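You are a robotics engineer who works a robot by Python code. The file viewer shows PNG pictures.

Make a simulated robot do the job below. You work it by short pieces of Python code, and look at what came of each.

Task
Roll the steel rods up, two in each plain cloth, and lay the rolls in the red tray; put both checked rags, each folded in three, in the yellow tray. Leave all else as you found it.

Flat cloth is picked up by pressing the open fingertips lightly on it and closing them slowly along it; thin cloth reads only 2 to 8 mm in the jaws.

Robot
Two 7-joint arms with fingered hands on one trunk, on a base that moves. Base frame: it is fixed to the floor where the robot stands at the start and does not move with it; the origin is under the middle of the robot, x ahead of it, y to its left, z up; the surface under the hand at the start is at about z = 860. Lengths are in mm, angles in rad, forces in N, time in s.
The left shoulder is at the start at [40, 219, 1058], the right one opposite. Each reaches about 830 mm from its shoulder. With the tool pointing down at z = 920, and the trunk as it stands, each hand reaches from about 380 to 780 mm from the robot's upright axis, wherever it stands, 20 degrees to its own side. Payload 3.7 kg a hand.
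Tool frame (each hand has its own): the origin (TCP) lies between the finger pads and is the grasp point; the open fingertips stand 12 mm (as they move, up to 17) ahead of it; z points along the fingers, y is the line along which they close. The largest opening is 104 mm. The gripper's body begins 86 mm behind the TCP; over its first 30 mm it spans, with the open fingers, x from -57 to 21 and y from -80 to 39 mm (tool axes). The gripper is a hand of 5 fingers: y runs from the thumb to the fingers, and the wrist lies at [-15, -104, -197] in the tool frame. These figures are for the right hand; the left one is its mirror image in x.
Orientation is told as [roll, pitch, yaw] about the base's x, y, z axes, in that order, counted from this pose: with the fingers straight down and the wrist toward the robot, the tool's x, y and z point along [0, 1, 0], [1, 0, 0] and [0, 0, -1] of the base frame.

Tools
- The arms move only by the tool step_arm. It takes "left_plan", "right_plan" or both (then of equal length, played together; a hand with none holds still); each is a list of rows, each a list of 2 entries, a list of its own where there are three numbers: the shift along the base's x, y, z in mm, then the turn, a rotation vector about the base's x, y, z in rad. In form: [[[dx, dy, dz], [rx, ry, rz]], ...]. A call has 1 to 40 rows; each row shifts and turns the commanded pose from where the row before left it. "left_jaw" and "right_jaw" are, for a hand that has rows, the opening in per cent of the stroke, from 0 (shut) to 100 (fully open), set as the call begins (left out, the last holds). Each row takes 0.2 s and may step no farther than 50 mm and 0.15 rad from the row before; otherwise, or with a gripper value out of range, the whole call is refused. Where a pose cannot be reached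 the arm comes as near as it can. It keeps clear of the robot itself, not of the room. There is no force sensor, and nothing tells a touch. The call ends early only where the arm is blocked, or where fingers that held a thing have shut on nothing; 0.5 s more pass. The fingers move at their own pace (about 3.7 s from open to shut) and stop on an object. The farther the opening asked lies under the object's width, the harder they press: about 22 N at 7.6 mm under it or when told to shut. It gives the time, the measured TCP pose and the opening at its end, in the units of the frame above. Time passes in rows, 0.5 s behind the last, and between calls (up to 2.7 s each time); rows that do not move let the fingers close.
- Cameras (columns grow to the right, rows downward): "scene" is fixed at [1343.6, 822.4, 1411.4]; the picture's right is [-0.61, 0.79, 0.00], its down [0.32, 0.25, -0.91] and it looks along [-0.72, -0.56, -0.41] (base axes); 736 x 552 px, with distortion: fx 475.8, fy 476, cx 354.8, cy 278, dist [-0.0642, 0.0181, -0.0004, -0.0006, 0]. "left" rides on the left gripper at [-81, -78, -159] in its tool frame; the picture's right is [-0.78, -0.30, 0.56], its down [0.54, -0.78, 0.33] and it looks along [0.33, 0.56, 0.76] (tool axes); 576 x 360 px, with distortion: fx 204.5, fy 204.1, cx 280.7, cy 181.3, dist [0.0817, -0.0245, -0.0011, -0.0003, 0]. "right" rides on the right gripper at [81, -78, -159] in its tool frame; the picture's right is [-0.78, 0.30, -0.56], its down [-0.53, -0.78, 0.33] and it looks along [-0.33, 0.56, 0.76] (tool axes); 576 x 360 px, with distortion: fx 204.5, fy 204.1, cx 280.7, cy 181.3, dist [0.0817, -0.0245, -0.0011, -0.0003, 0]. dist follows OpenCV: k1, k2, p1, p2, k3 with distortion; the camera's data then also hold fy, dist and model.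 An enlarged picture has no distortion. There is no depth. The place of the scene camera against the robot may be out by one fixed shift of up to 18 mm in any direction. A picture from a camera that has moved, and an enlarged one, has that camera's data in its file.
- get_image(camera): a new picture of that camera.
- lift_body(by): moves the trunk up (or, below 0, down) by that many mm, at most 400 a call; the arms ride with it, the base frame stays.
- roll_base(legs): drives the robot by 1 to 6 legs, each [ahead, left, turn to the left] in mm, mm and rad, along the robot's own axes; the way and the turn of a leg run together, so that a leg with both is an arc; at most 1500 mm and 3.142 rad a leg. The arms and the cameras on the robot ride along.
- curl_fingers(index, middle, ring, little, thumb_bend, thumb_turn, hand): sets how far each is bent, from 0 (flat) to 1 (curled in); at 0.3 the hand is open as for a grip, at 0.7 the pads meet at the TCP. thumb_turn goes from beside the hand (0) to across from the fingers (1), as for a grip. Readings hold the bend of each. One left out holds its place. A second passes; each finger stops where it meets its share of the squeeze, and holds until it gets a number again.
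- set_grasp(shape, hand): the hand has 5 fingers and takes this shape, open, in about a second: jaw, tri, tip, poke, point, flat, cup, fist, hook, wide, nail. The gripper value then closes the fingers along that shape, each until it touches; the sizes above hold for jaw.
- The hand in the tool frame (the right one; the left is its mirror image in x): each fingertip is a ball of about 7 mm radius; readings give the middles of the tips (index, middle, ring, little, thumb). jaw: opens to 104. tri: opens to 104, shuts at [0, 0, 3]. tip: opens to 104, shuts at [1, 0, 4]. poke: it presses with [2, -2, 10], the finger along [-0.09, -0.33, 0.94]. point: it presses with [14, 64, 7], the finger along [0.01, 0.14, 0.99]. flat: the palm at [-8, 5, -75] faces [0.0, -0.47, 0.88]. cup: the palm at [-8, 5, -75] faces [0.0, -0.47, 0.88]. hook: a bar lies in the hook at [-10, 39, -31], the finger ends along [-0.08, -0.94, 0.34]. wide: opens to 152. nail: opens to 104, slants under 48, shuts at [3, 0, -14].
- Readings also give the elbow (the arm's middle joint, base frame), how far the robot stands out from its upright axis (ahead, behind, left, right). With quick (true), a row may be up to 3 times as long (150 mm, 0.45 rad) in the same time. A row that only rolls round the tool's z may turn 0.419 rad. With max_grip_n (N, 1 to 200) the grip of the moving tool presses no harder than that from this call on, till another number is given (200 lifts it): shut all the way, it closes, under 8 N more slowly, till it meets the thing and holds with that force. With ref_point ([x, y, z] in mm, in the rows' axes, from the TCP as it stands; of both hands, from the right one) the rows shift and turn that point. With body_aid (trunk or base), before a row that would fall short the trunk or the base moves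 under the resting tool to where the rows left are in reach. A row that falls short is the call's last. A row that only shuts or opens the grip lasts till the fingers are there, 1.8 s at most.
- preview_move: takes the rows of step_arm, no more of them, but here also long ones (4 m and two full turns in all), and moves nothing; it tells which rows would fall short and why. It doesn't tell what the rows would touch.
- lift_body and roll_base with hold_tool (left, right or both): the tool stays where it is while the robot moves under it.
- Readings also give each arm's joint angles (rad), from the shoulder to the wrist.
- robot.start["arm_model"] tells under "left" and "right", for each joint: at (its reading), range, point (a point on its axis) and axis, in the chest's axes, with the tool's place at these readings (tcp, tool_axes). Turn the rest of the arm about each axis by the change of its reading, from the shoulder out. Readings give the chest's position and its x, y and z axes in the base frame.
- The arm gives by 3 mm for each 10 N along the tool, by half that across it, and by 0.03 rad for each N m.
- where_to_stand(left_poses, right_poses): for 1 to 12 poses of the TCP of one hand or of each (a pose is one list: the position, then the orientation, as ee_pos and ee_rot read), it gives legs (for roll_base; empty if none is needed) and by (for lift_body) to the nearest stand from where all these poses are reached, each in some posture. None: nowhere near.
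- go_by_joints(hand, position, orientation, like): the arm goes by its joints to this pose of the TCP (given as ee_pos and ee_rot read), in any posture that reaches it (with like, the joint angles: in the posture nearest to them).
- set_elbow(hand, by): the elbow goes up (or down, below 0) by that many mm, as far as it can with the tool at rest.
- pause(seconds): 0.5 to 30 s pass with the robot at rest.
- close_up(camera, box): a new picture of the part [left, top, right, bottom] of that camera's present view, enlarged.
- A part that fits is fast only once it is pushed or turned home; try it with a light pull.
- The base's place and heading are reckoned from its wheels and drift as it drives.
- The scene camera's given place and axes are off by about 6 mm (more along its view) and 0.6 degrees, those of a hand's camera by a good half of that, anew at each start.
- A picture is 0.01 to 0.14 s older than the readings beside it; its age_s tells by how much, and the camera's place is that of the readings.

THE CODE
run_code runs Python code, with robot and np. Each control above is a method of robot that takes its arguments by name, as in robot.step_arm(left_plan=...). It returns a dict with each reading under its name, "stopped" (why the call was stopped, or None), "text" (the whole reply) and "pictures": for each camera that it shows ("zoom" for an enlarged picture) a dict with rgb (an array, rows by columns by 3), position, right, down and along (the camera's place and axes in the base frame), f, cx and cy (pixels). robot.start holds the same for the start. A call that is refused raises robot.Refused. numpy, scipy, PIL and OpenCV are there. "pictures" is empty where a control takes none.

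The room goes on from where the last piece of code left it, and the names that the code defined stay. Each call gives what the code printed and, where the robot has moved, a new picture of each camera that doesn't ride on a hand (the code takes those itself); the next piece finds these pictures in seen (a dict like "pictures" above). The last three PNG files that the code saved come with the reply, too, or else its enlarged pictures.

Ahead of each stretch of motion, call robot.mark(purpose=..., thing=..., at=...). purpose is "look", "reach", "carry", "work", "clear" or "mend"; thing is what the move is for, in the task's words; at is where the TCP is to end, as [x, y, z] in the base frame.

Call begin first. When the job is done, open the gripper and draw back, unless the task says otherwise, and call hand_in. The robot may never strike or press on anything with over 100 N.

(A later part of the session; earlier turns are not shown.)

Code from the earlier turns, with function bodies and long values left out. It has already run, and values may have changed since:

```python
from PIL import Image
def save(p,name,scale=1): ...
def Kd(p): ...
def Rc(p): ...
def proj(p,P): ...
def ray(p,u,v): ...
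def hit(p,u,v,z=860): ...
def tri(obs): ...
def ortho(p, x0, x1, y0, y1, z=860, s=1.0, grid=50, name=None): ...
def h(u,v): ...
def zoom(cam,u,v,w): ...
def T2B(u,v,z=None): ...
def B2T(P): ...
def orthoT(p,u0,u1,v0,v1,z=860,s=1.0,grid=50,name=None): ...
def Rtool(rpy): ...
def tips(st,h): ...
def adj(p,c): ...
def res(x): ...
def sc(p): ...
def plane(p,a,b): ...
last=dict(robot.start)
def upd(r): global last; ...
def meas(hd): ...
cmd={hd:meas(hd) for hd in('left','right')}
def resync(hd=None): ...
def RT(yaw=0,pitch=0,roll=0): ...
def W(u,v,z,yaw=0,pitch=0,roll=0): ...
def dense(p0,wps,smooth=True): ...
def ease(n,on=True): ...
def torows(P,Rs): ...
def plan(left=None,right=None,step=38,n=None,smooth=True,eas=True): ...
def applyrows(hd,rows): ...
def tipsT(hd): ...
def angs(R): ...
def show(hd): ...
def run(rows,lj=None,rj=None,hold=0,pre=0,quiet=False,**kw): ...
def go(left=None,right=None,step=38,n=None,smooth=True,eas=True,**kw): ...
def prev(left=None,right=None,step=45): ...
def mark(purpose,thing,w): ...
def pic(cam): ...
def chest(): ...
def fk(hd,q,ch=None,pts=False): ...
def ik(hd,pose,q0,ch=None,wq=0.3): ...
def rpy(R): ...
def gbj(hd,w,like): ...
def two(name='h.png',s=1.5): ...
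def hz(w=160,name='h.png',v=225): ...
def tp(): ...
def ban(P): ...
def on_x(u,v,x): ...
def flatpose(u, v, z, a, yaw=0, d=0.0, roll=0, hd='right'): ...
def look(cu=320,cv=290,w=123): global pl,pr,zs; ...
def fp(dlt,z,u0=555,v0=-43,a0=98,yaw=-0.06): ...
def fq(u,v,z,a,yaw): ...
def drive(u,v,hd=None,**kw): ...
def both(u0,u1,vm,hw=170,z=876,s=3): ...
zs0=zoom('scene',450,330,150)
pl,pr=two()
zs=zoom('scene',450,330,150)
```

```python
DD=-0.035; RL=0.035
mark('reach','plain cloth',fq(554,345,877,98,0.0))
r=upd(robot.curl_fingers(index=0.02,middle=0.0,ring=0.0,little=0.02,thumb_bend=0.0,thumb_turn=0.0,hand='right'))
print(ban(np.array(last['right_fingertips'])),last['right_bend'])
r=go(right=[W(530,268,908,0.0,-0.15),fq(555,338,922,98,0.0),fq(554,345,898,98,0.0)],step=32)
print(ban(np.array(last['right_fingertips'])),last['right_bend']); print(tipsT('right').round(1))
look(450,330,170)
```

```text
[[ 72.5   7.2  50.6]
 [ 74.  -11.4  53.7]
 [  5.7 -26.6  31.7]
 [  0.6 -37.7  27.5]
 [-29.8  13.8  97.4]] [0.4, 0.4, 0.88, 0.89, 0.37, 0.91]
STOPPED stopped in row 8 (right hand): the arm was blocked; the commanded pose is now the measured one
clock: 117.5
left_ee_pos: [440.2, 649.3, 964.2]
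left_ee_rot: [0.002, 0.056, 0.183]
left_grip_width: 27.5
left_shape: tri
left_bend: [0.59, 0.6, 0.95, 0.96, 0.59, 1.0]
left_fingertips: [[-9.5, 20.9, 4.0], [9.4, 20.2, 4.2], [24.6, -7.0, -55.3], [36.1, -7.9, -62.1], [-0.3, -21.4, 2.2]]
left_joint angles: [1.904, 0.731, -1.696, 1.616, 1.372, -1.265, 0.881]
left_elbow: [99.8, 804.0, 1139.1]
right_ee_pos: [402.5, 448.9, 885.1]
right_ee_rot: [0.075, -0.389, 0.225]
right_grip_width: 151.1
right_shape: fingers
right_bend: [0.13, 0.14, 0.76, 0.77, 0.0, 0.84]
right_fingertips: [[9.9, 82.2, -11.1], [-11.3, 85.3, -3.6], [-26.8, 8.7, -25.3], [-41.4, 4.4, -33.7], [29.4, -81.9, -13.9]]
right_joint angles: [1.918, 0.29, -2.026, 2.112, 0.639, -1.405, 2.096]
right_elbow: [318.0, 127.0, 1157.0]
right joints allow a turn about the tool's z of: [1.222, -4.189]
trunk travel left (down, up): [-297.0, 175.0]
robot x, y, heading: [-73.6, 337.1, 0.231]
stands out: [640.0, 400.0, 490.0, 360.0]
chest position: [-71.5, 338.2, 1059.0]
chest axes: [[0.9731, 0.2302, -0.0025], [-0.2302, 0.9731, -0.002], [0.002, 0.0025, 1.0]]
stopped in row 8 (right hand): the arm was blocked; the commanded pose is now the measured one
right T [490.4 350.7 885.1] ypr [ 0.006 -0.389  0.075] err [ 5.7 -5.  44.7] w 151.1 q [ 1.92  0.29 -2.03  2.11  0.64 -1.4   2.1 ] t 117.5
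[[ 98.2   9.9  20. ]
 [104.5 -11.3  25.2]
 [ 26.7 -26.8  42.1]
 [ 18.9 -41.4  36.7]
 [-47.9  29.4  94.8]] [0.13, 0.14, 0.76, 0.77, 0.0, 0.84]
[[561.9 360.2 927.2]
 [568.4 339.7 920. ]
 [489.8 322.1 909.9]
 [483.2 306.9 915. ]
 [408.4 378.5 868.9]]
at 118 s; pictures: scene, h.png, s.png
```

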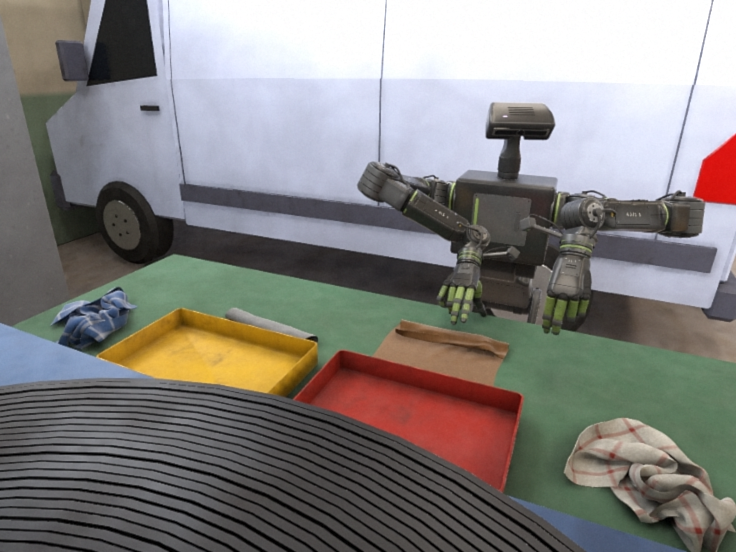

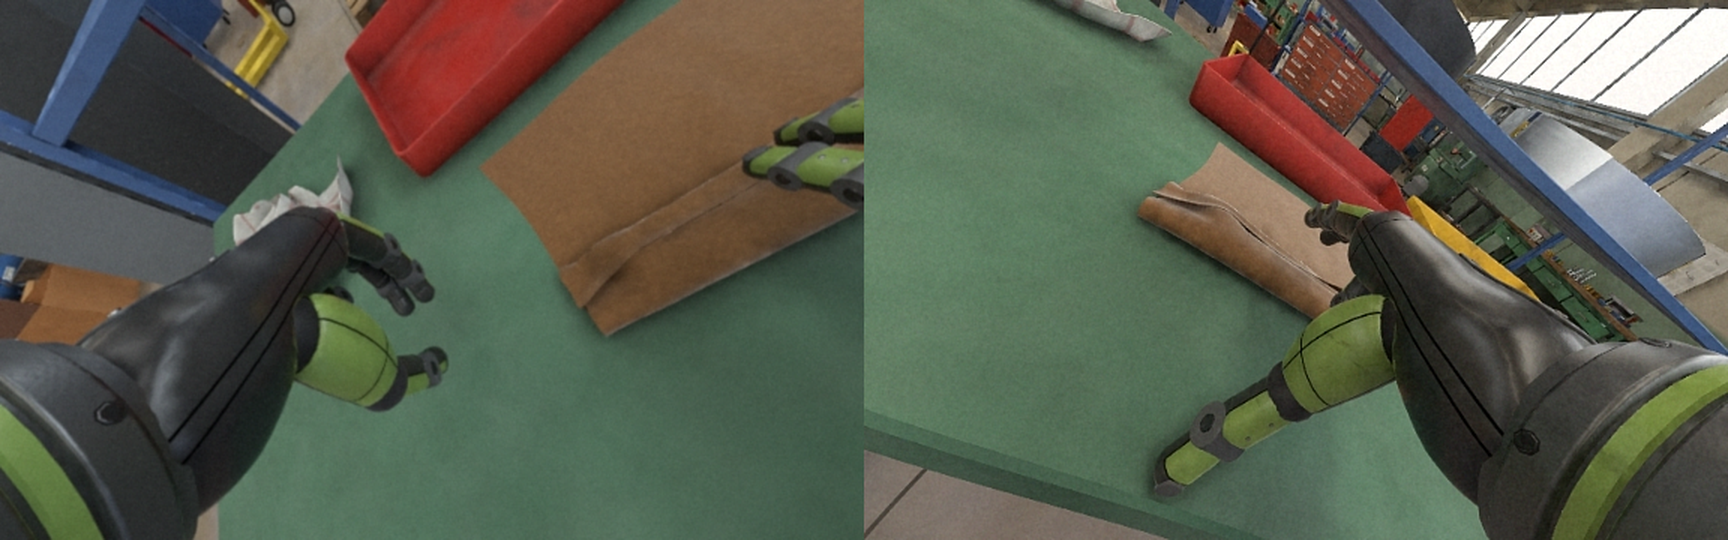

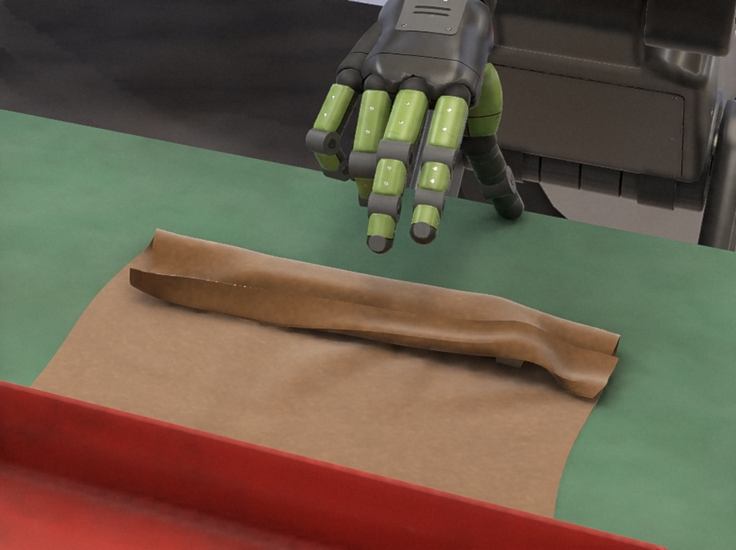

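```python
mark('mend','plain cloth',W(490,351,912))
r=go(right=[W(490,351,912,0.0,-0.36,0.035)],n=2)
upd(robot.set_grasp(shape='flat',hand='right'))
print(ban(np.array(last['right_fingertips'])),last['right_bend'])
r=upd(robot.curl_fingers(index=0.01,middle=0.0,ring=0.0,little=0.02,thumb_bend=0.0,thumb_turn=0.0,hand='right'))
print(ban(np.array(last['right_fingertips'])),last['right_bend'])
```

```text
right T [490.9 346.6 913.1] ypr [-0.011 -0.386  0.026] err [ 0.9 -4.4  1.1] w 150.9 q [ 1.97  0.28 -1.97  2.09  0.75 -1.45  2.02] t 119.1
[[104.   11.5   2.4]
 [113.9 -10.7   3.3]
 [102.6 -31.9   9.4]
 [ 78.  -57.3   7.3]
 [ 56.9  46.7   0.9]] [0.0, 0.02, 0.06, 0.08, 0.32, 0.06]
[[103.8  12.2   4.1]
 [114.8 -10.5   1.7]
 [105.8 -33.    0.6]
 [ 80.6 -54.1   2.3]
 [ 31.8  81.7   6.2]] [0.01, 0.0, 0.0, 0.02, 0.33, 0.07]
at 121 s; pictures: scene
```

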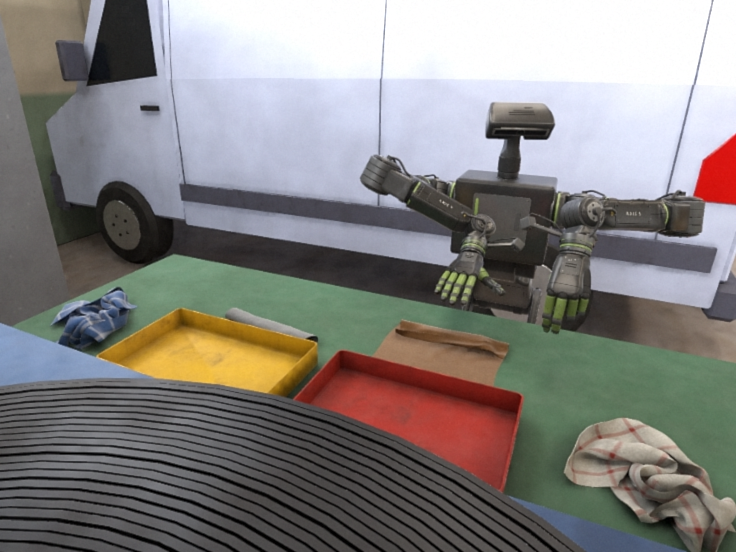

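```python
resync('right')
mark('reach','plain cloth',fq(554,345,877,98,0.0))
r=go(right=[fq(554,345,925,98,0.0),fq(554,345,890,98,0.0)],step=18)
print(ban(np.array(last['right_fingertips'])),last['right_bend']); print(tipsT('right').round(1))
e=meas('right')[0]-cmd['right'][0]; print(e)
look(450,330,170)
```

```text
right T [484.4 355.9 832.1] ypr [-0.003 -0.459  0.037] err [-0.3  0.1 -0.3] w 156.0 q [ 1.71  0.22 -2.04  2.08  0.42 -1.58  2.12] t 122.8
[[103.8  12.2   4.1]
 [114.8 -10.5   1.7]
 [105.8 -33.    0.6]
 [ 80.6 -54.1   2.3]
 [-37.2 107.7  10.8]] [0.01, 0.0, 0.0, 0.02, 0.34, 0.03]
[[559.1 367.  894.6]
 [570.4 344.4 895.8]
 [561.8 321.7 896.5]
 [536.8 300.4 894.9]
 [416.7 460.6 895.5]]
[-0.328  0.046 -0.289]
at 123 s; pictures: scene, h.png, s.png
```

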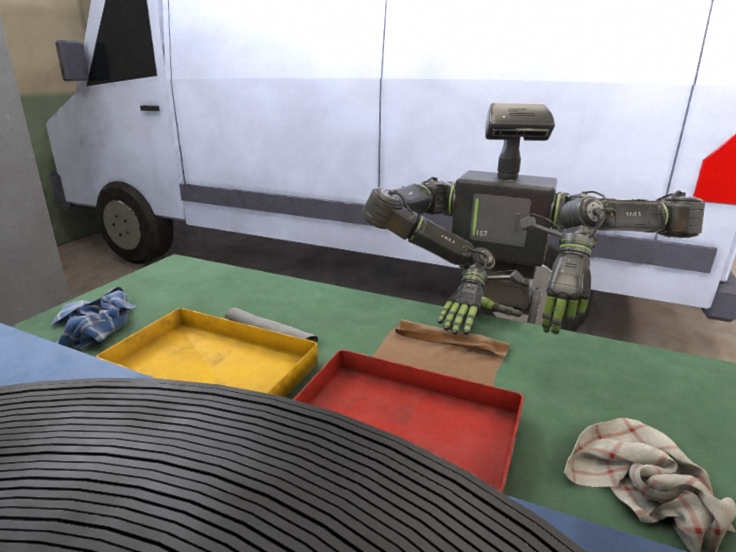

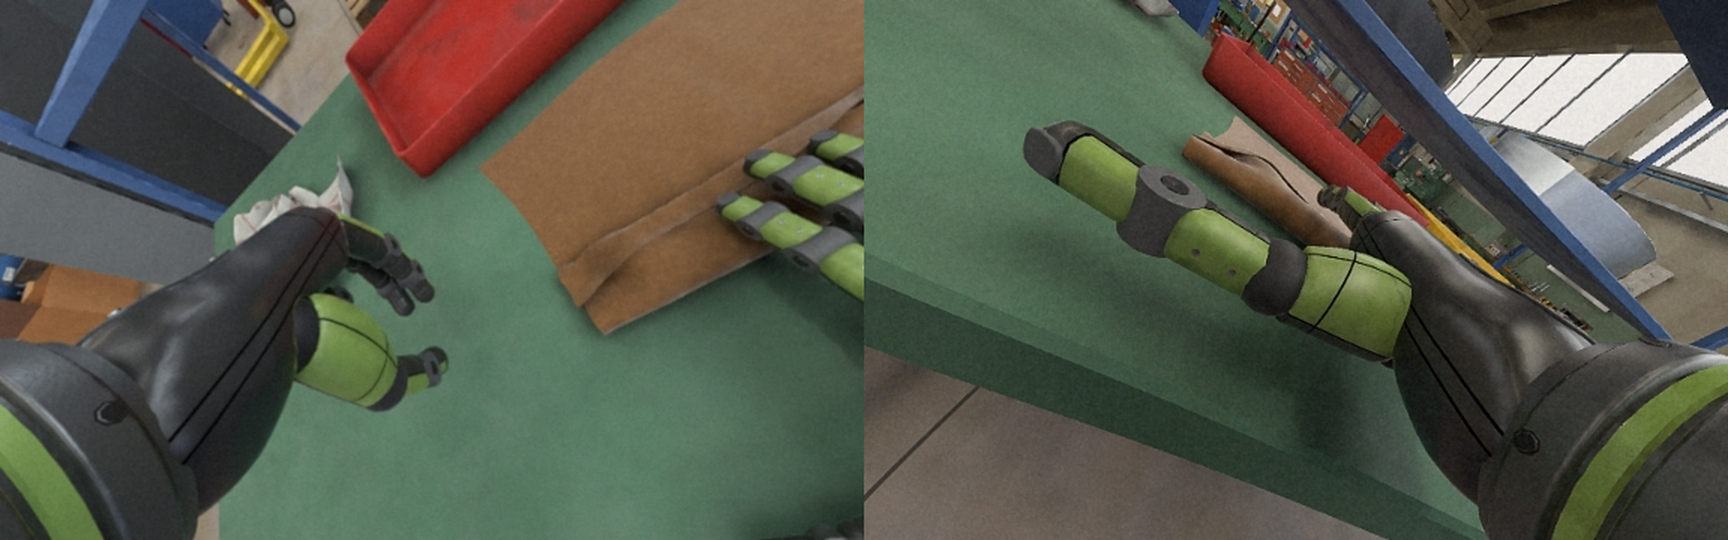

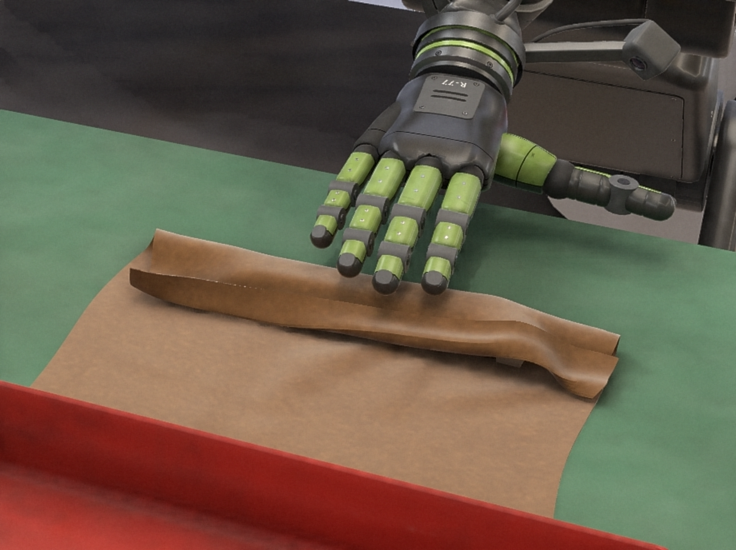

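```python
mark('work','plain cloth',fq(615,345,878,38,0.0))
r=go(right=[fq(555,345,877.5,98,0.0),fq(581,345,877.3,72,0.0)],n=8,smooth=False)
print(tipsT('right').round(1),last['right_bend'])
look(450,330,170)
```

```text
right T [538.8 356.4 816. ] ypr [-0.001 -0.463  0.033] err [1.2 0.1 0.7] w 166.1 q [ 1.67  0.23 -2.06  1.88  0.39 -1.41  2.05] t 124.8
[[613.2 367.7 878.7]
 [624.6 345.1 880.1]
 [615.9 322.5 880.8]
 [591.9 299.8 882.2]
 [458.3 461.4 878.6]] [0.01, 0.0, 0.0, 0.0, 0.07, 0.0]
at 125 s; pictures: scene, h.png, s.png
```

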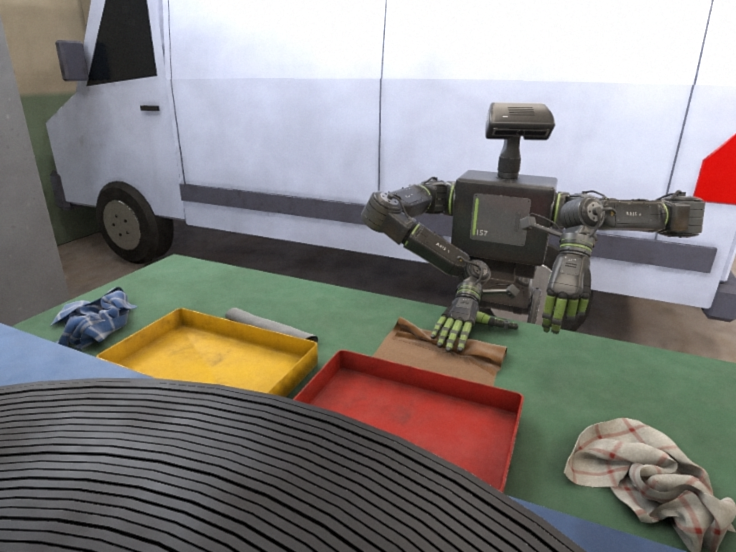

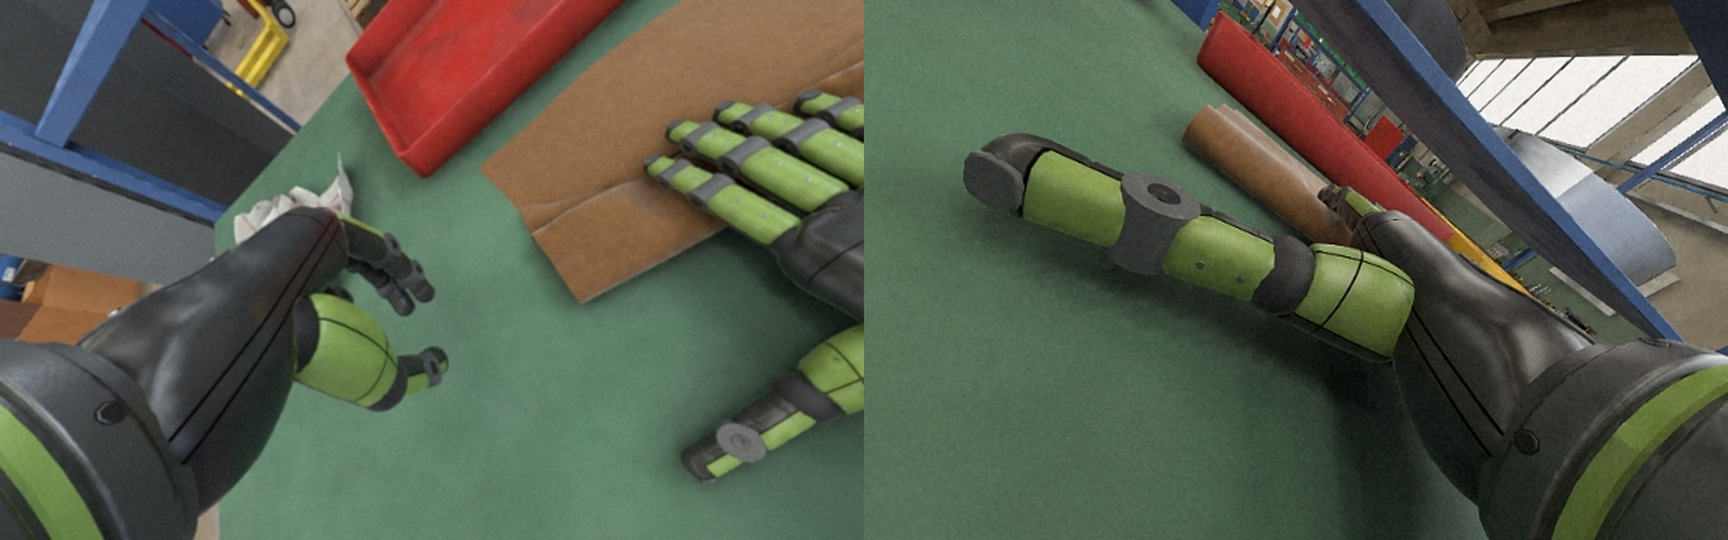

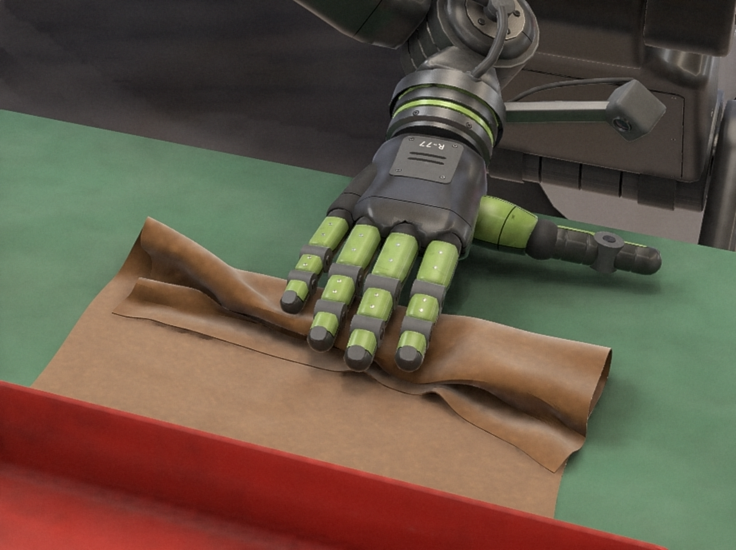

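```python
r=go(right=[fq(616,345,877.8,37,0.02)],n=8,smooth=False)
print(tipsT('right').round(1),last['right_bend'])
look(445,335,170); orthoT(pl,500,780,200,500,z=878,s=3,grid=20,name='o.png')
```

```text
right T [607.9 356.6 809.9] ypr [ 0.024 -0.459  0.035] err [ 0.8 -0.3  0.1] w 166.1 q [ 1.64  0.22 -2.05  1.62  0.38 -1.17  1.94] t 127.2
[[682.2 369.7 872.4]
 [694.2 347.4 873.6]
 [686.1 324.6 874.3]
 [660.8 301.  872. ]
 [524.9 459.3 873. ]] [0.01, 0.0, 0.0, 0.02, 0.06, 0.0]
at 127 s; pictures: scene, h.png, s.png, o.png
```

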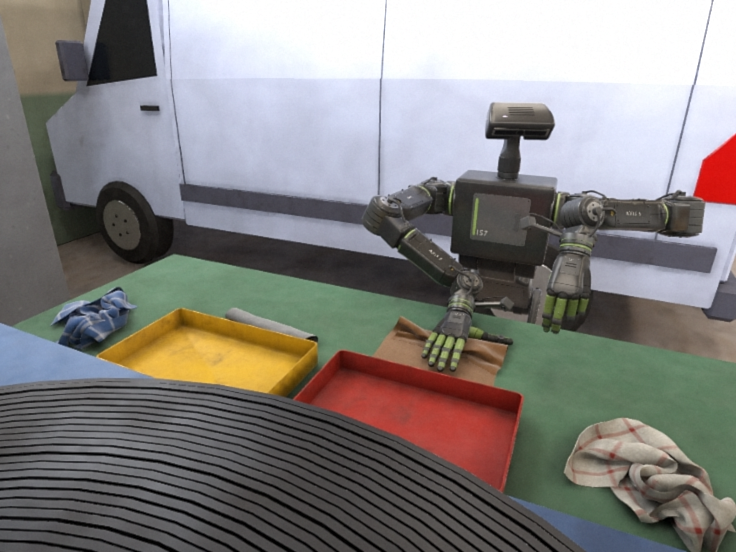

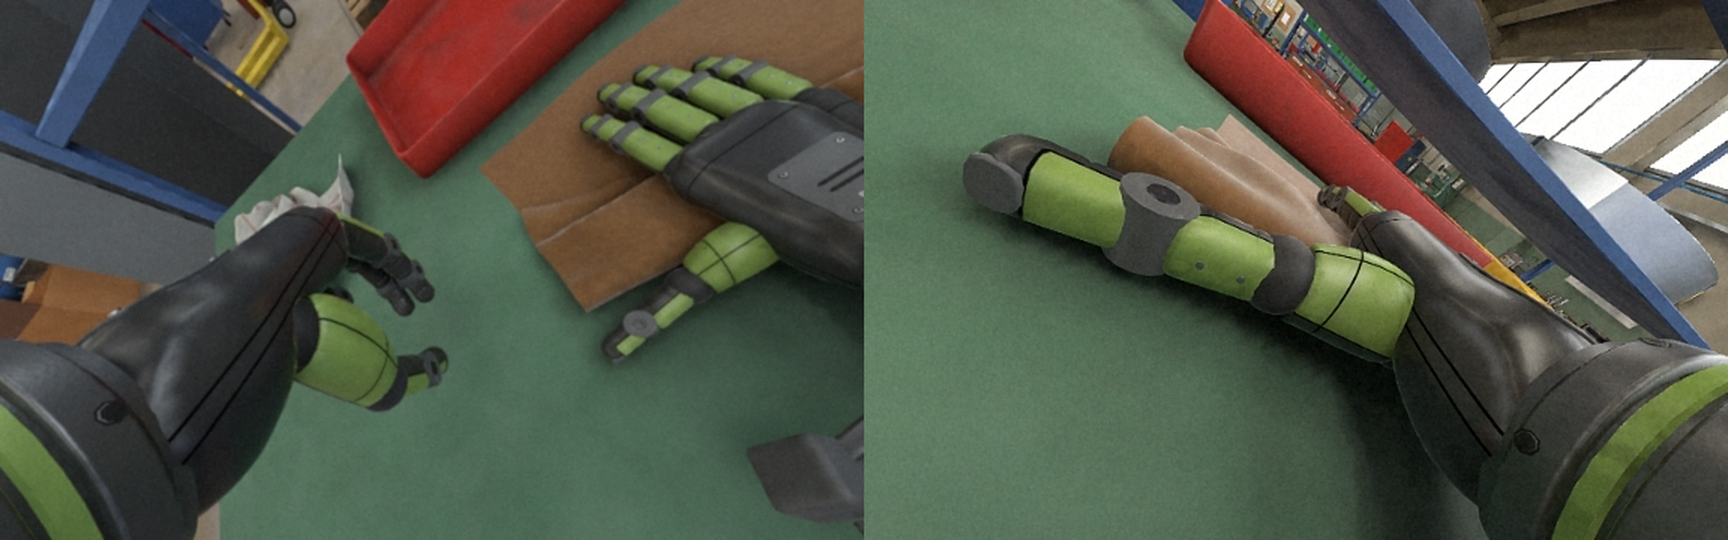

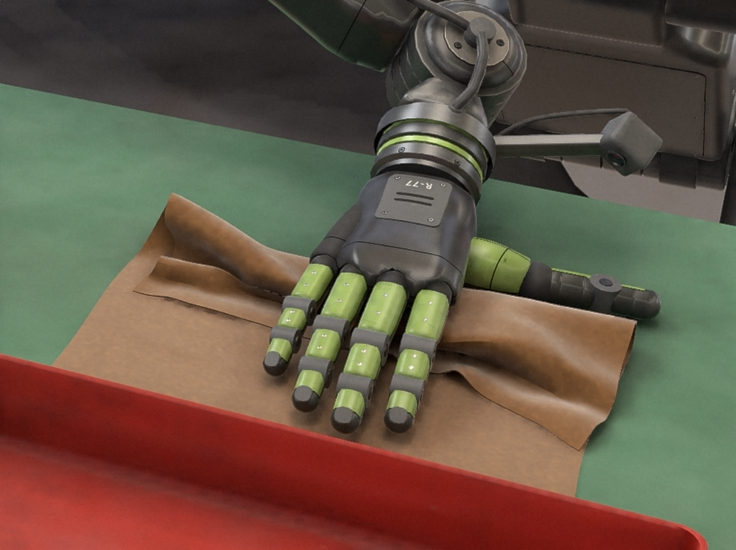

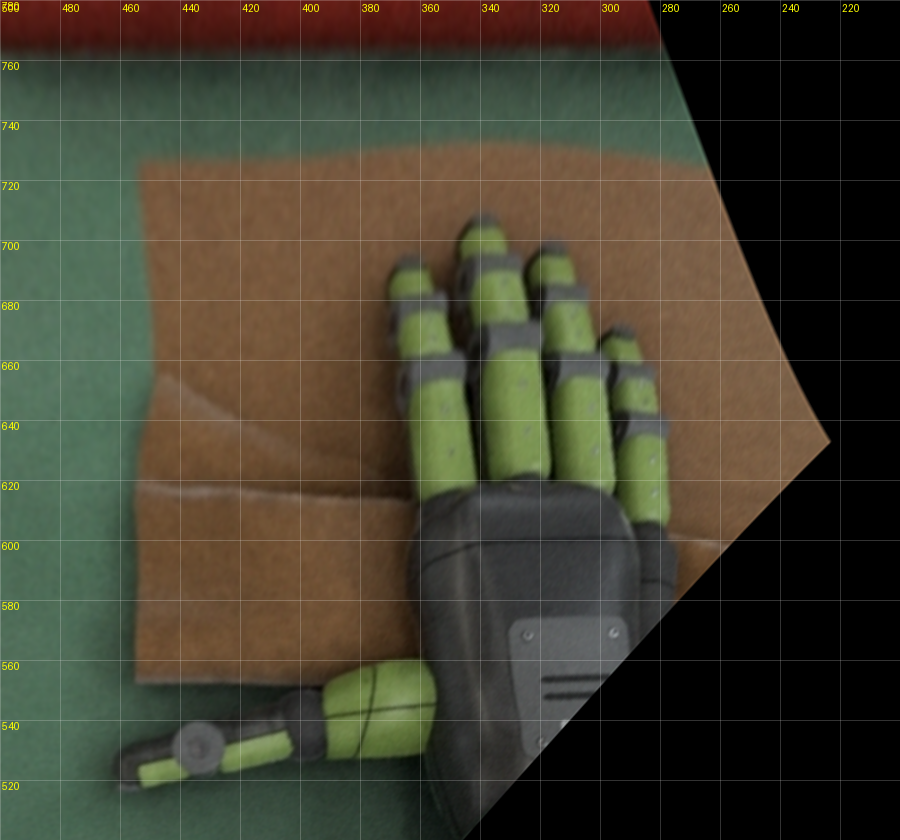

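```python
mark('mend','plain cloth',fq(578,345,876,98,0.0))
r=go(right=[fq(616,345,902,37,0.02),fq(600,345,910,70,0.01),fq(580,345,903,98,0.0)],step=20)
look(445,335,150); orthoT(pl,500,780,200,500,z=878,s=3,grid=20,name='o.png')
zr=zoom('right',235,120,200)
```

```text
right T [511.1 355.6 845.1] ypr [ 0.001 -0.454  0.031] err [ 0.4 -0.2 -0.3] w 166.1 q [ 1.72  0.26 -2.    2.    0.45 -1.5   2.03] t 129.2
at 129 s; pictures: scene, h.png, s.png, o.png
```

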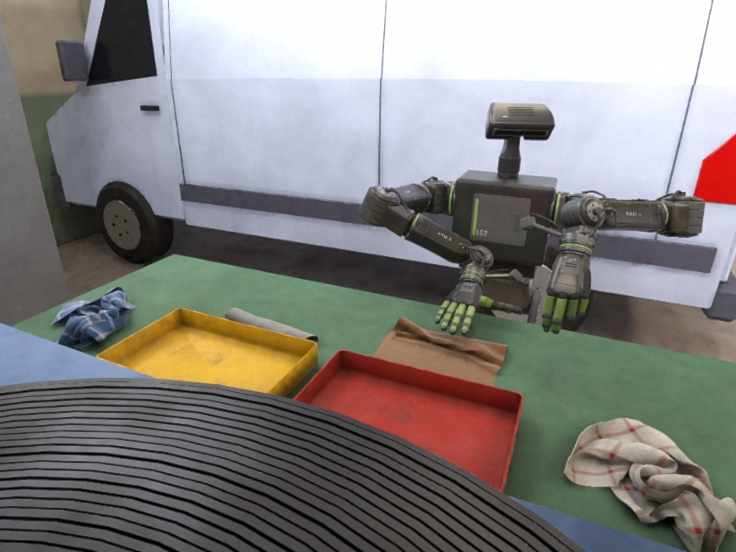

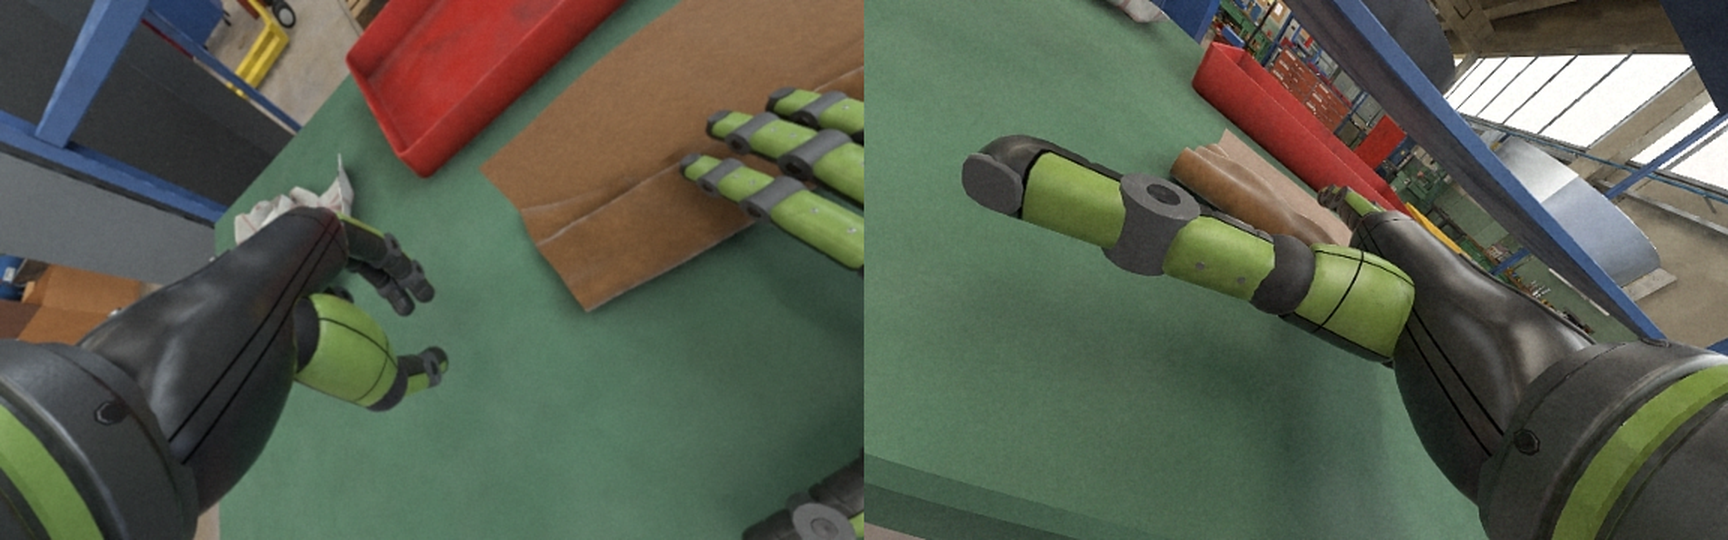

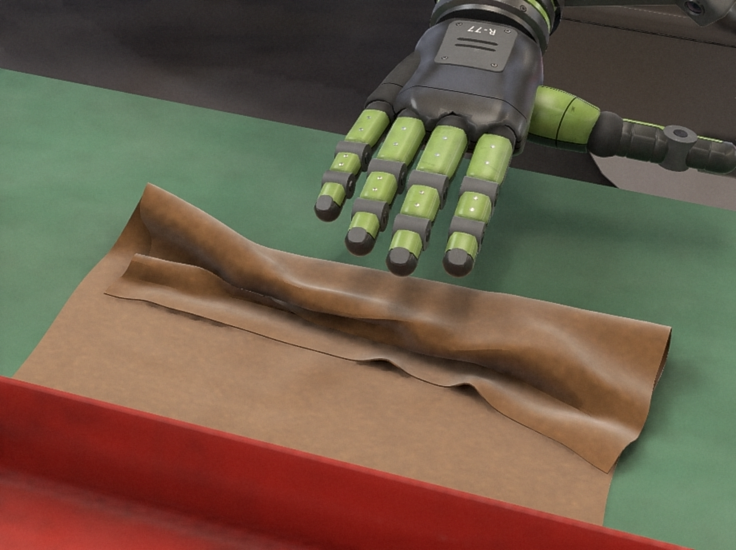

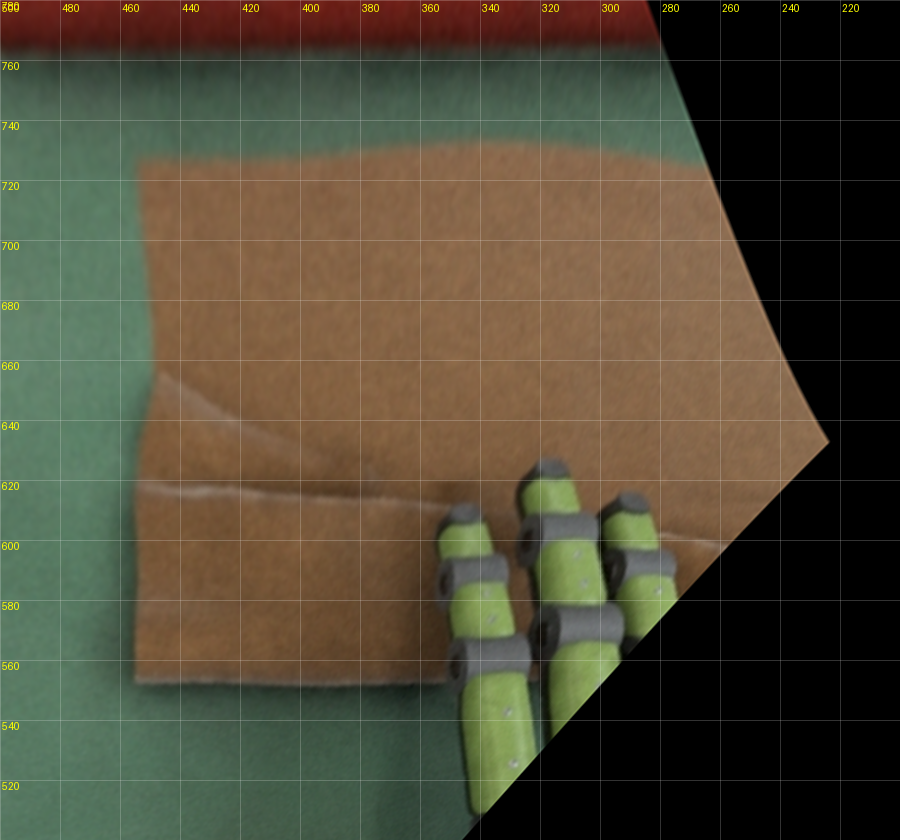

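```python
DD=-0.025; RL=0.04
mark('work','plain cloth',fq(624,345,875,51,0.0))
r=go(right=[fq(576,345,875.3,99,0.0)],n=3)
r=go(right=[fq(600,345,875.0,75,0.0)],n=6)
print(tipsT('right').round(1),last['right_bend'])
look(445,335,150)
```

```text
right T [506.3 356.4 818.8] ypr [ 0.006 -0.475  0.038] err [0.1 0.6 1.6] w 166.5 q [ 1.66  0.23 -2.06  2.    0.36 -1.52  2.09] t 130.2
right T [554.9 356.4 815.6] ypr [ 0.004 -0.482  0.035] err [ 0.7 -0.   2.5] w 167.0 q [ 1.66  0.23 -2.06  1.83  0.35 -1.37  2.04] t 131.8
[[628.5 368.5 882.6]
 [640.  344.6 882.5]
 [630.8 322.9 882.4]
 [606.3 301.4 881.1]
 [472.5 460.8 876.8]] [0.0, 0.0, 0.0, 0.01, 0.05, 0.0]
at 132 s; pictures: scene, h.png, s.png
```

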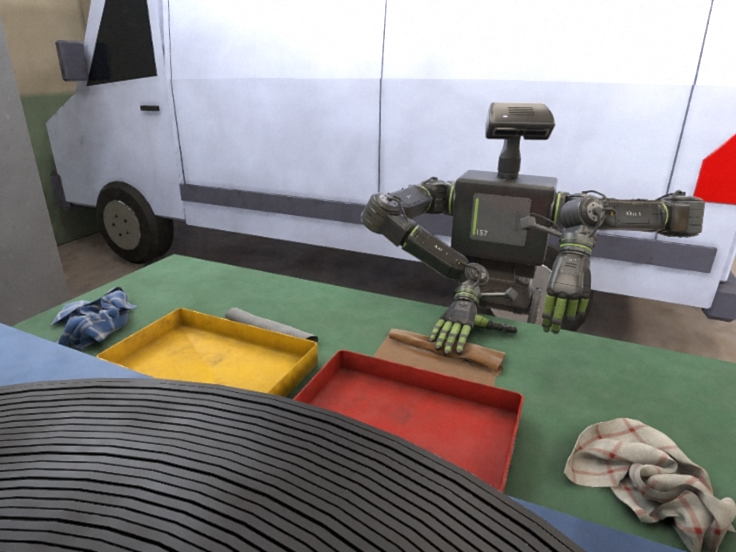

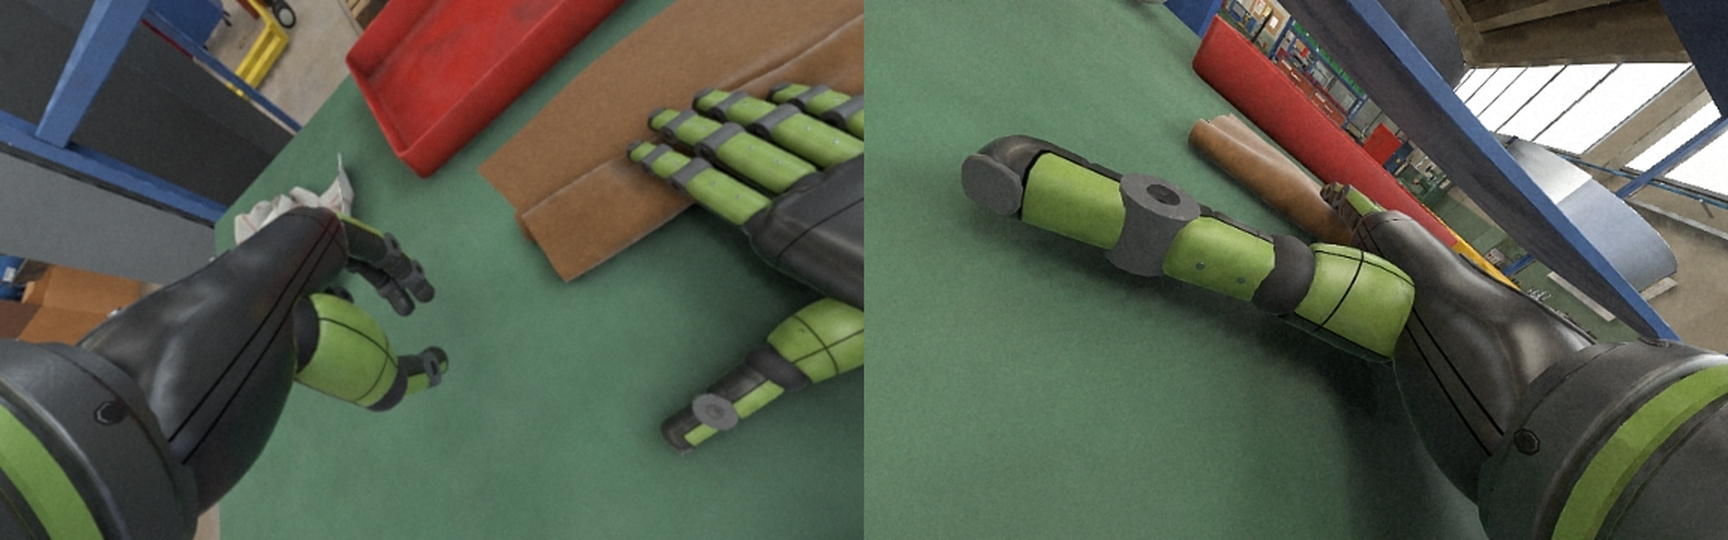

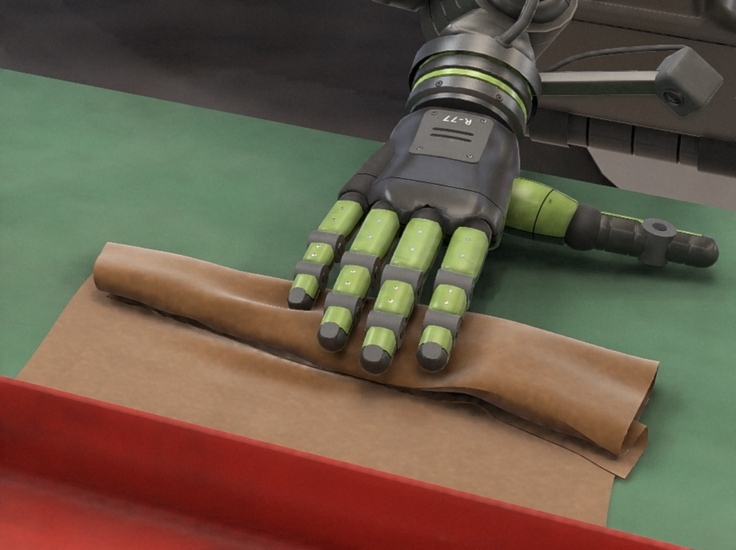

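```python
r=go(right=[fq(633,345,874.6,42,0.03)],n=8)
print(tipsT('right').round(1),last['right_bend'])
look(440,340,150); orthoT(pl,520,780,200,500,z=878,s=3,grid=20,name='o.png')
```

```text
right T [620.  356.9 810.4] ypr [ 0.036 -0.478  0.03 ] err [0.3 0.2 3. ] w 166.8 q [ 1.63  0.22 -2.05  1.58  0.36 -1.14  1.93] t 133.7
[[692.7 370.  875.6]
 [705.6 348.  877.1]
 [696.5 326.7 877. ]
 [673.7 302.6 881.7]
 [534.8 459.1 871.5]] [0.01, 0.0, 0.0, 0.0, 0.05, 0.0]
at 134 s; pictures: scene, h.png, s.png, o.png
```

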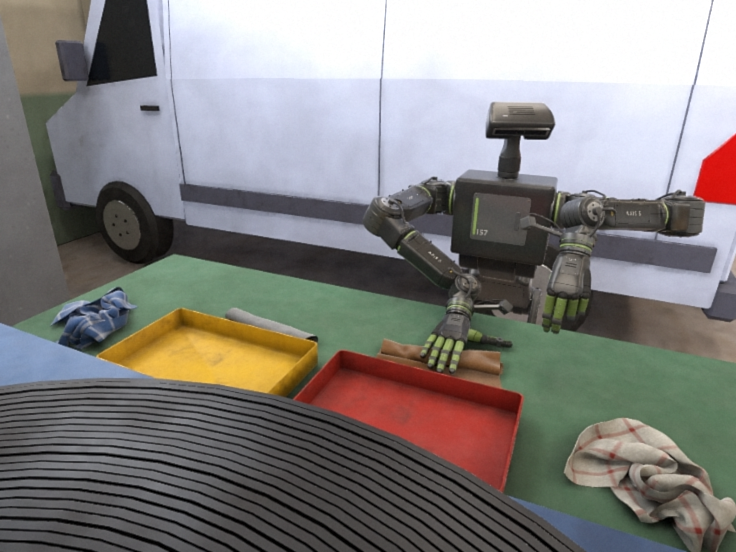

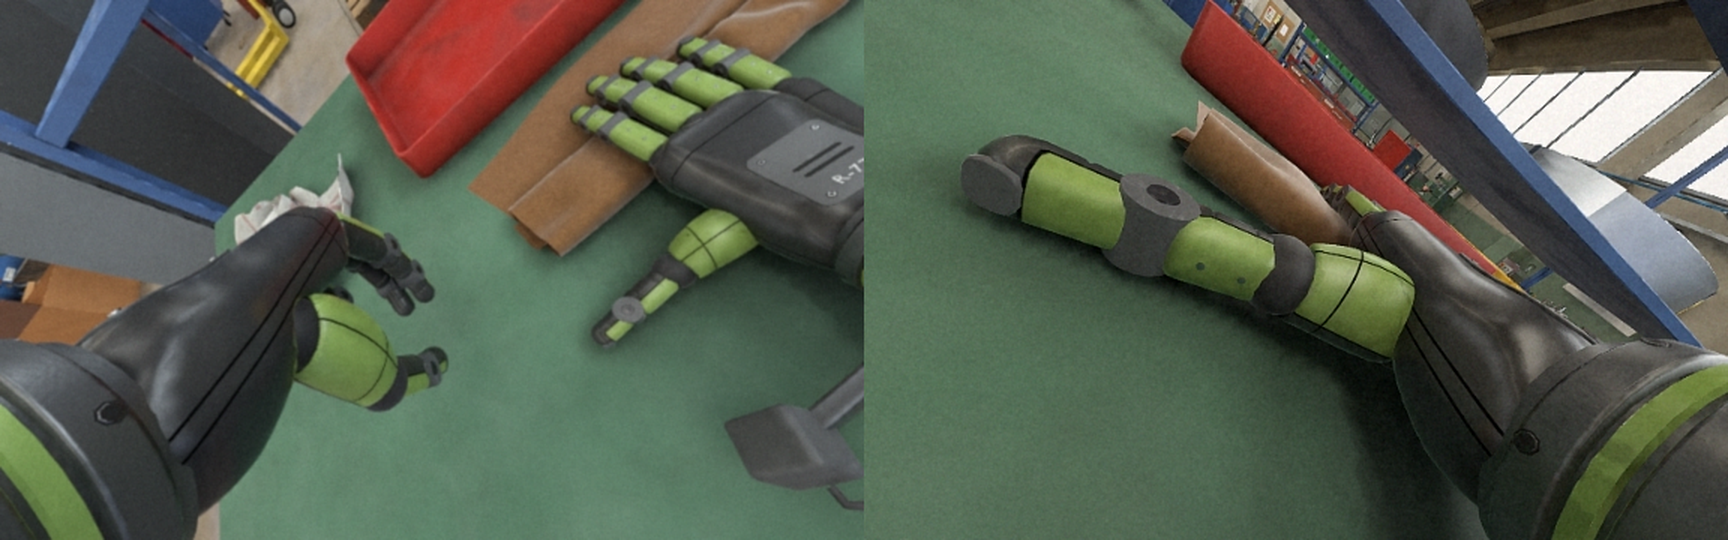

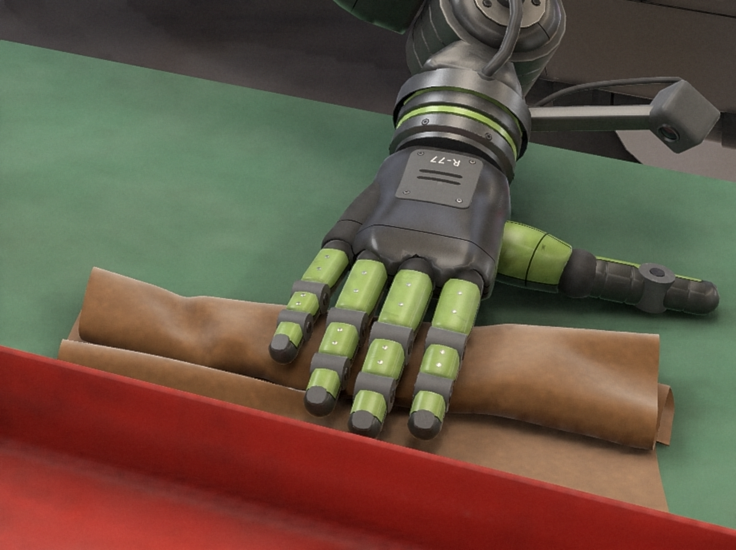

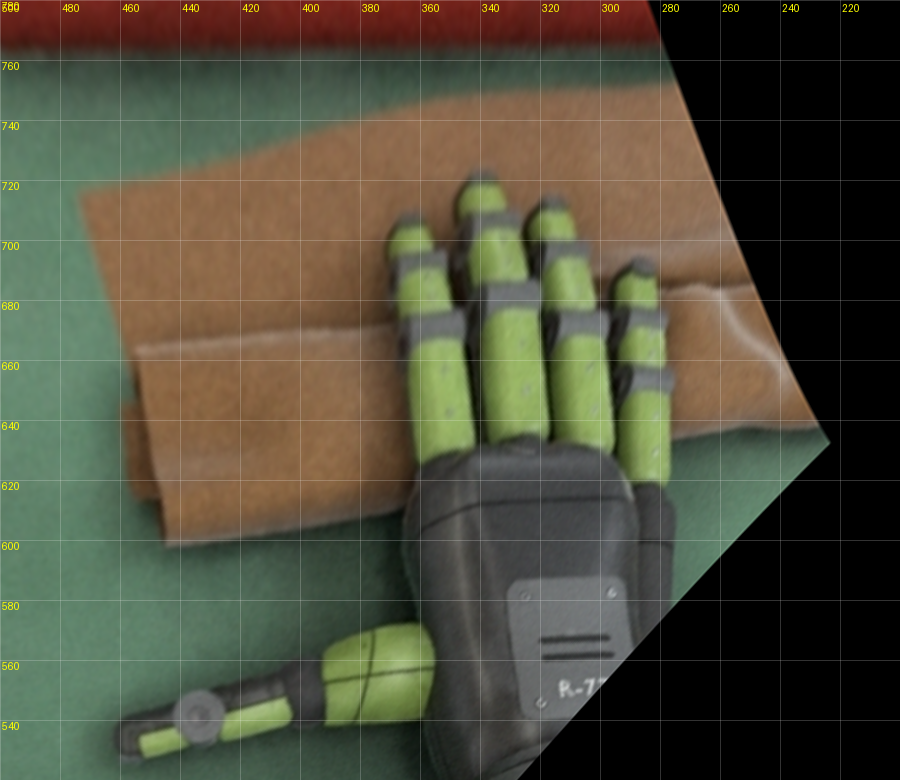

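```python
mark('reach','plain cloth',W(646,335,878))
r=go(right=[fq(633,343,905,42,0.03),fq(585,250,935,80,0.03),fq(560,135,935,98,0.0)],left=[W(580,525,965,0.0,0.04),W(620,440,950,0.1,0.0)],step=30,lj=80)
r=go(left=[W(640,370,930,0.15,0.0),W(646,337,912,0.16,0.0)],step=25)
tp(); look(440,340,150); orthoT(pl,540,800,180,480,z=878,s=3,grid=20,name='o.png')
```

```text
left T [620.5 439.1 950.9] ypr [0.102 0.005 0.   ] err [ 0.5 -0.9  0.9] w 82.7 q [ 1.85  0.4  -1.72  1.37  1.26 -1.28  1.13] t 137.3
right T [491.6 145.9 876.4] ypr [-0.001 -0.47   0.042] err [ 0.4  0.  -0.3] w 166.8 q [ 1.88  1.04 -2.15  2.36  0.25 -1.17  1.8 ] t 137.3
left T [646.9 336.3 913.1] ypr [0.161 0.005 0.004] err [ 0.9 -0.7  1.1] w 82.7 q [ 1.77  0.04 -1.75  1.01  1.24 -1.26  1.2 ] t 139.3
left [[695.3, 335.6, 908.6], [693.2, 352.4, 908.8], [597.5, 328.0, 911.1]] [0.38, 0.38, 0.95, 0.96, 0.39, 0.98]
right [[565.3, 157.1, 940.3], [577.7, 133.3, 942.1], [408.5, 249.3, 939.3]] [0.01, 0.0, 0.0, 0.02, 0.04, 0.0]
at 139 s; pictures: scene, h.png, s.png, o.png
```

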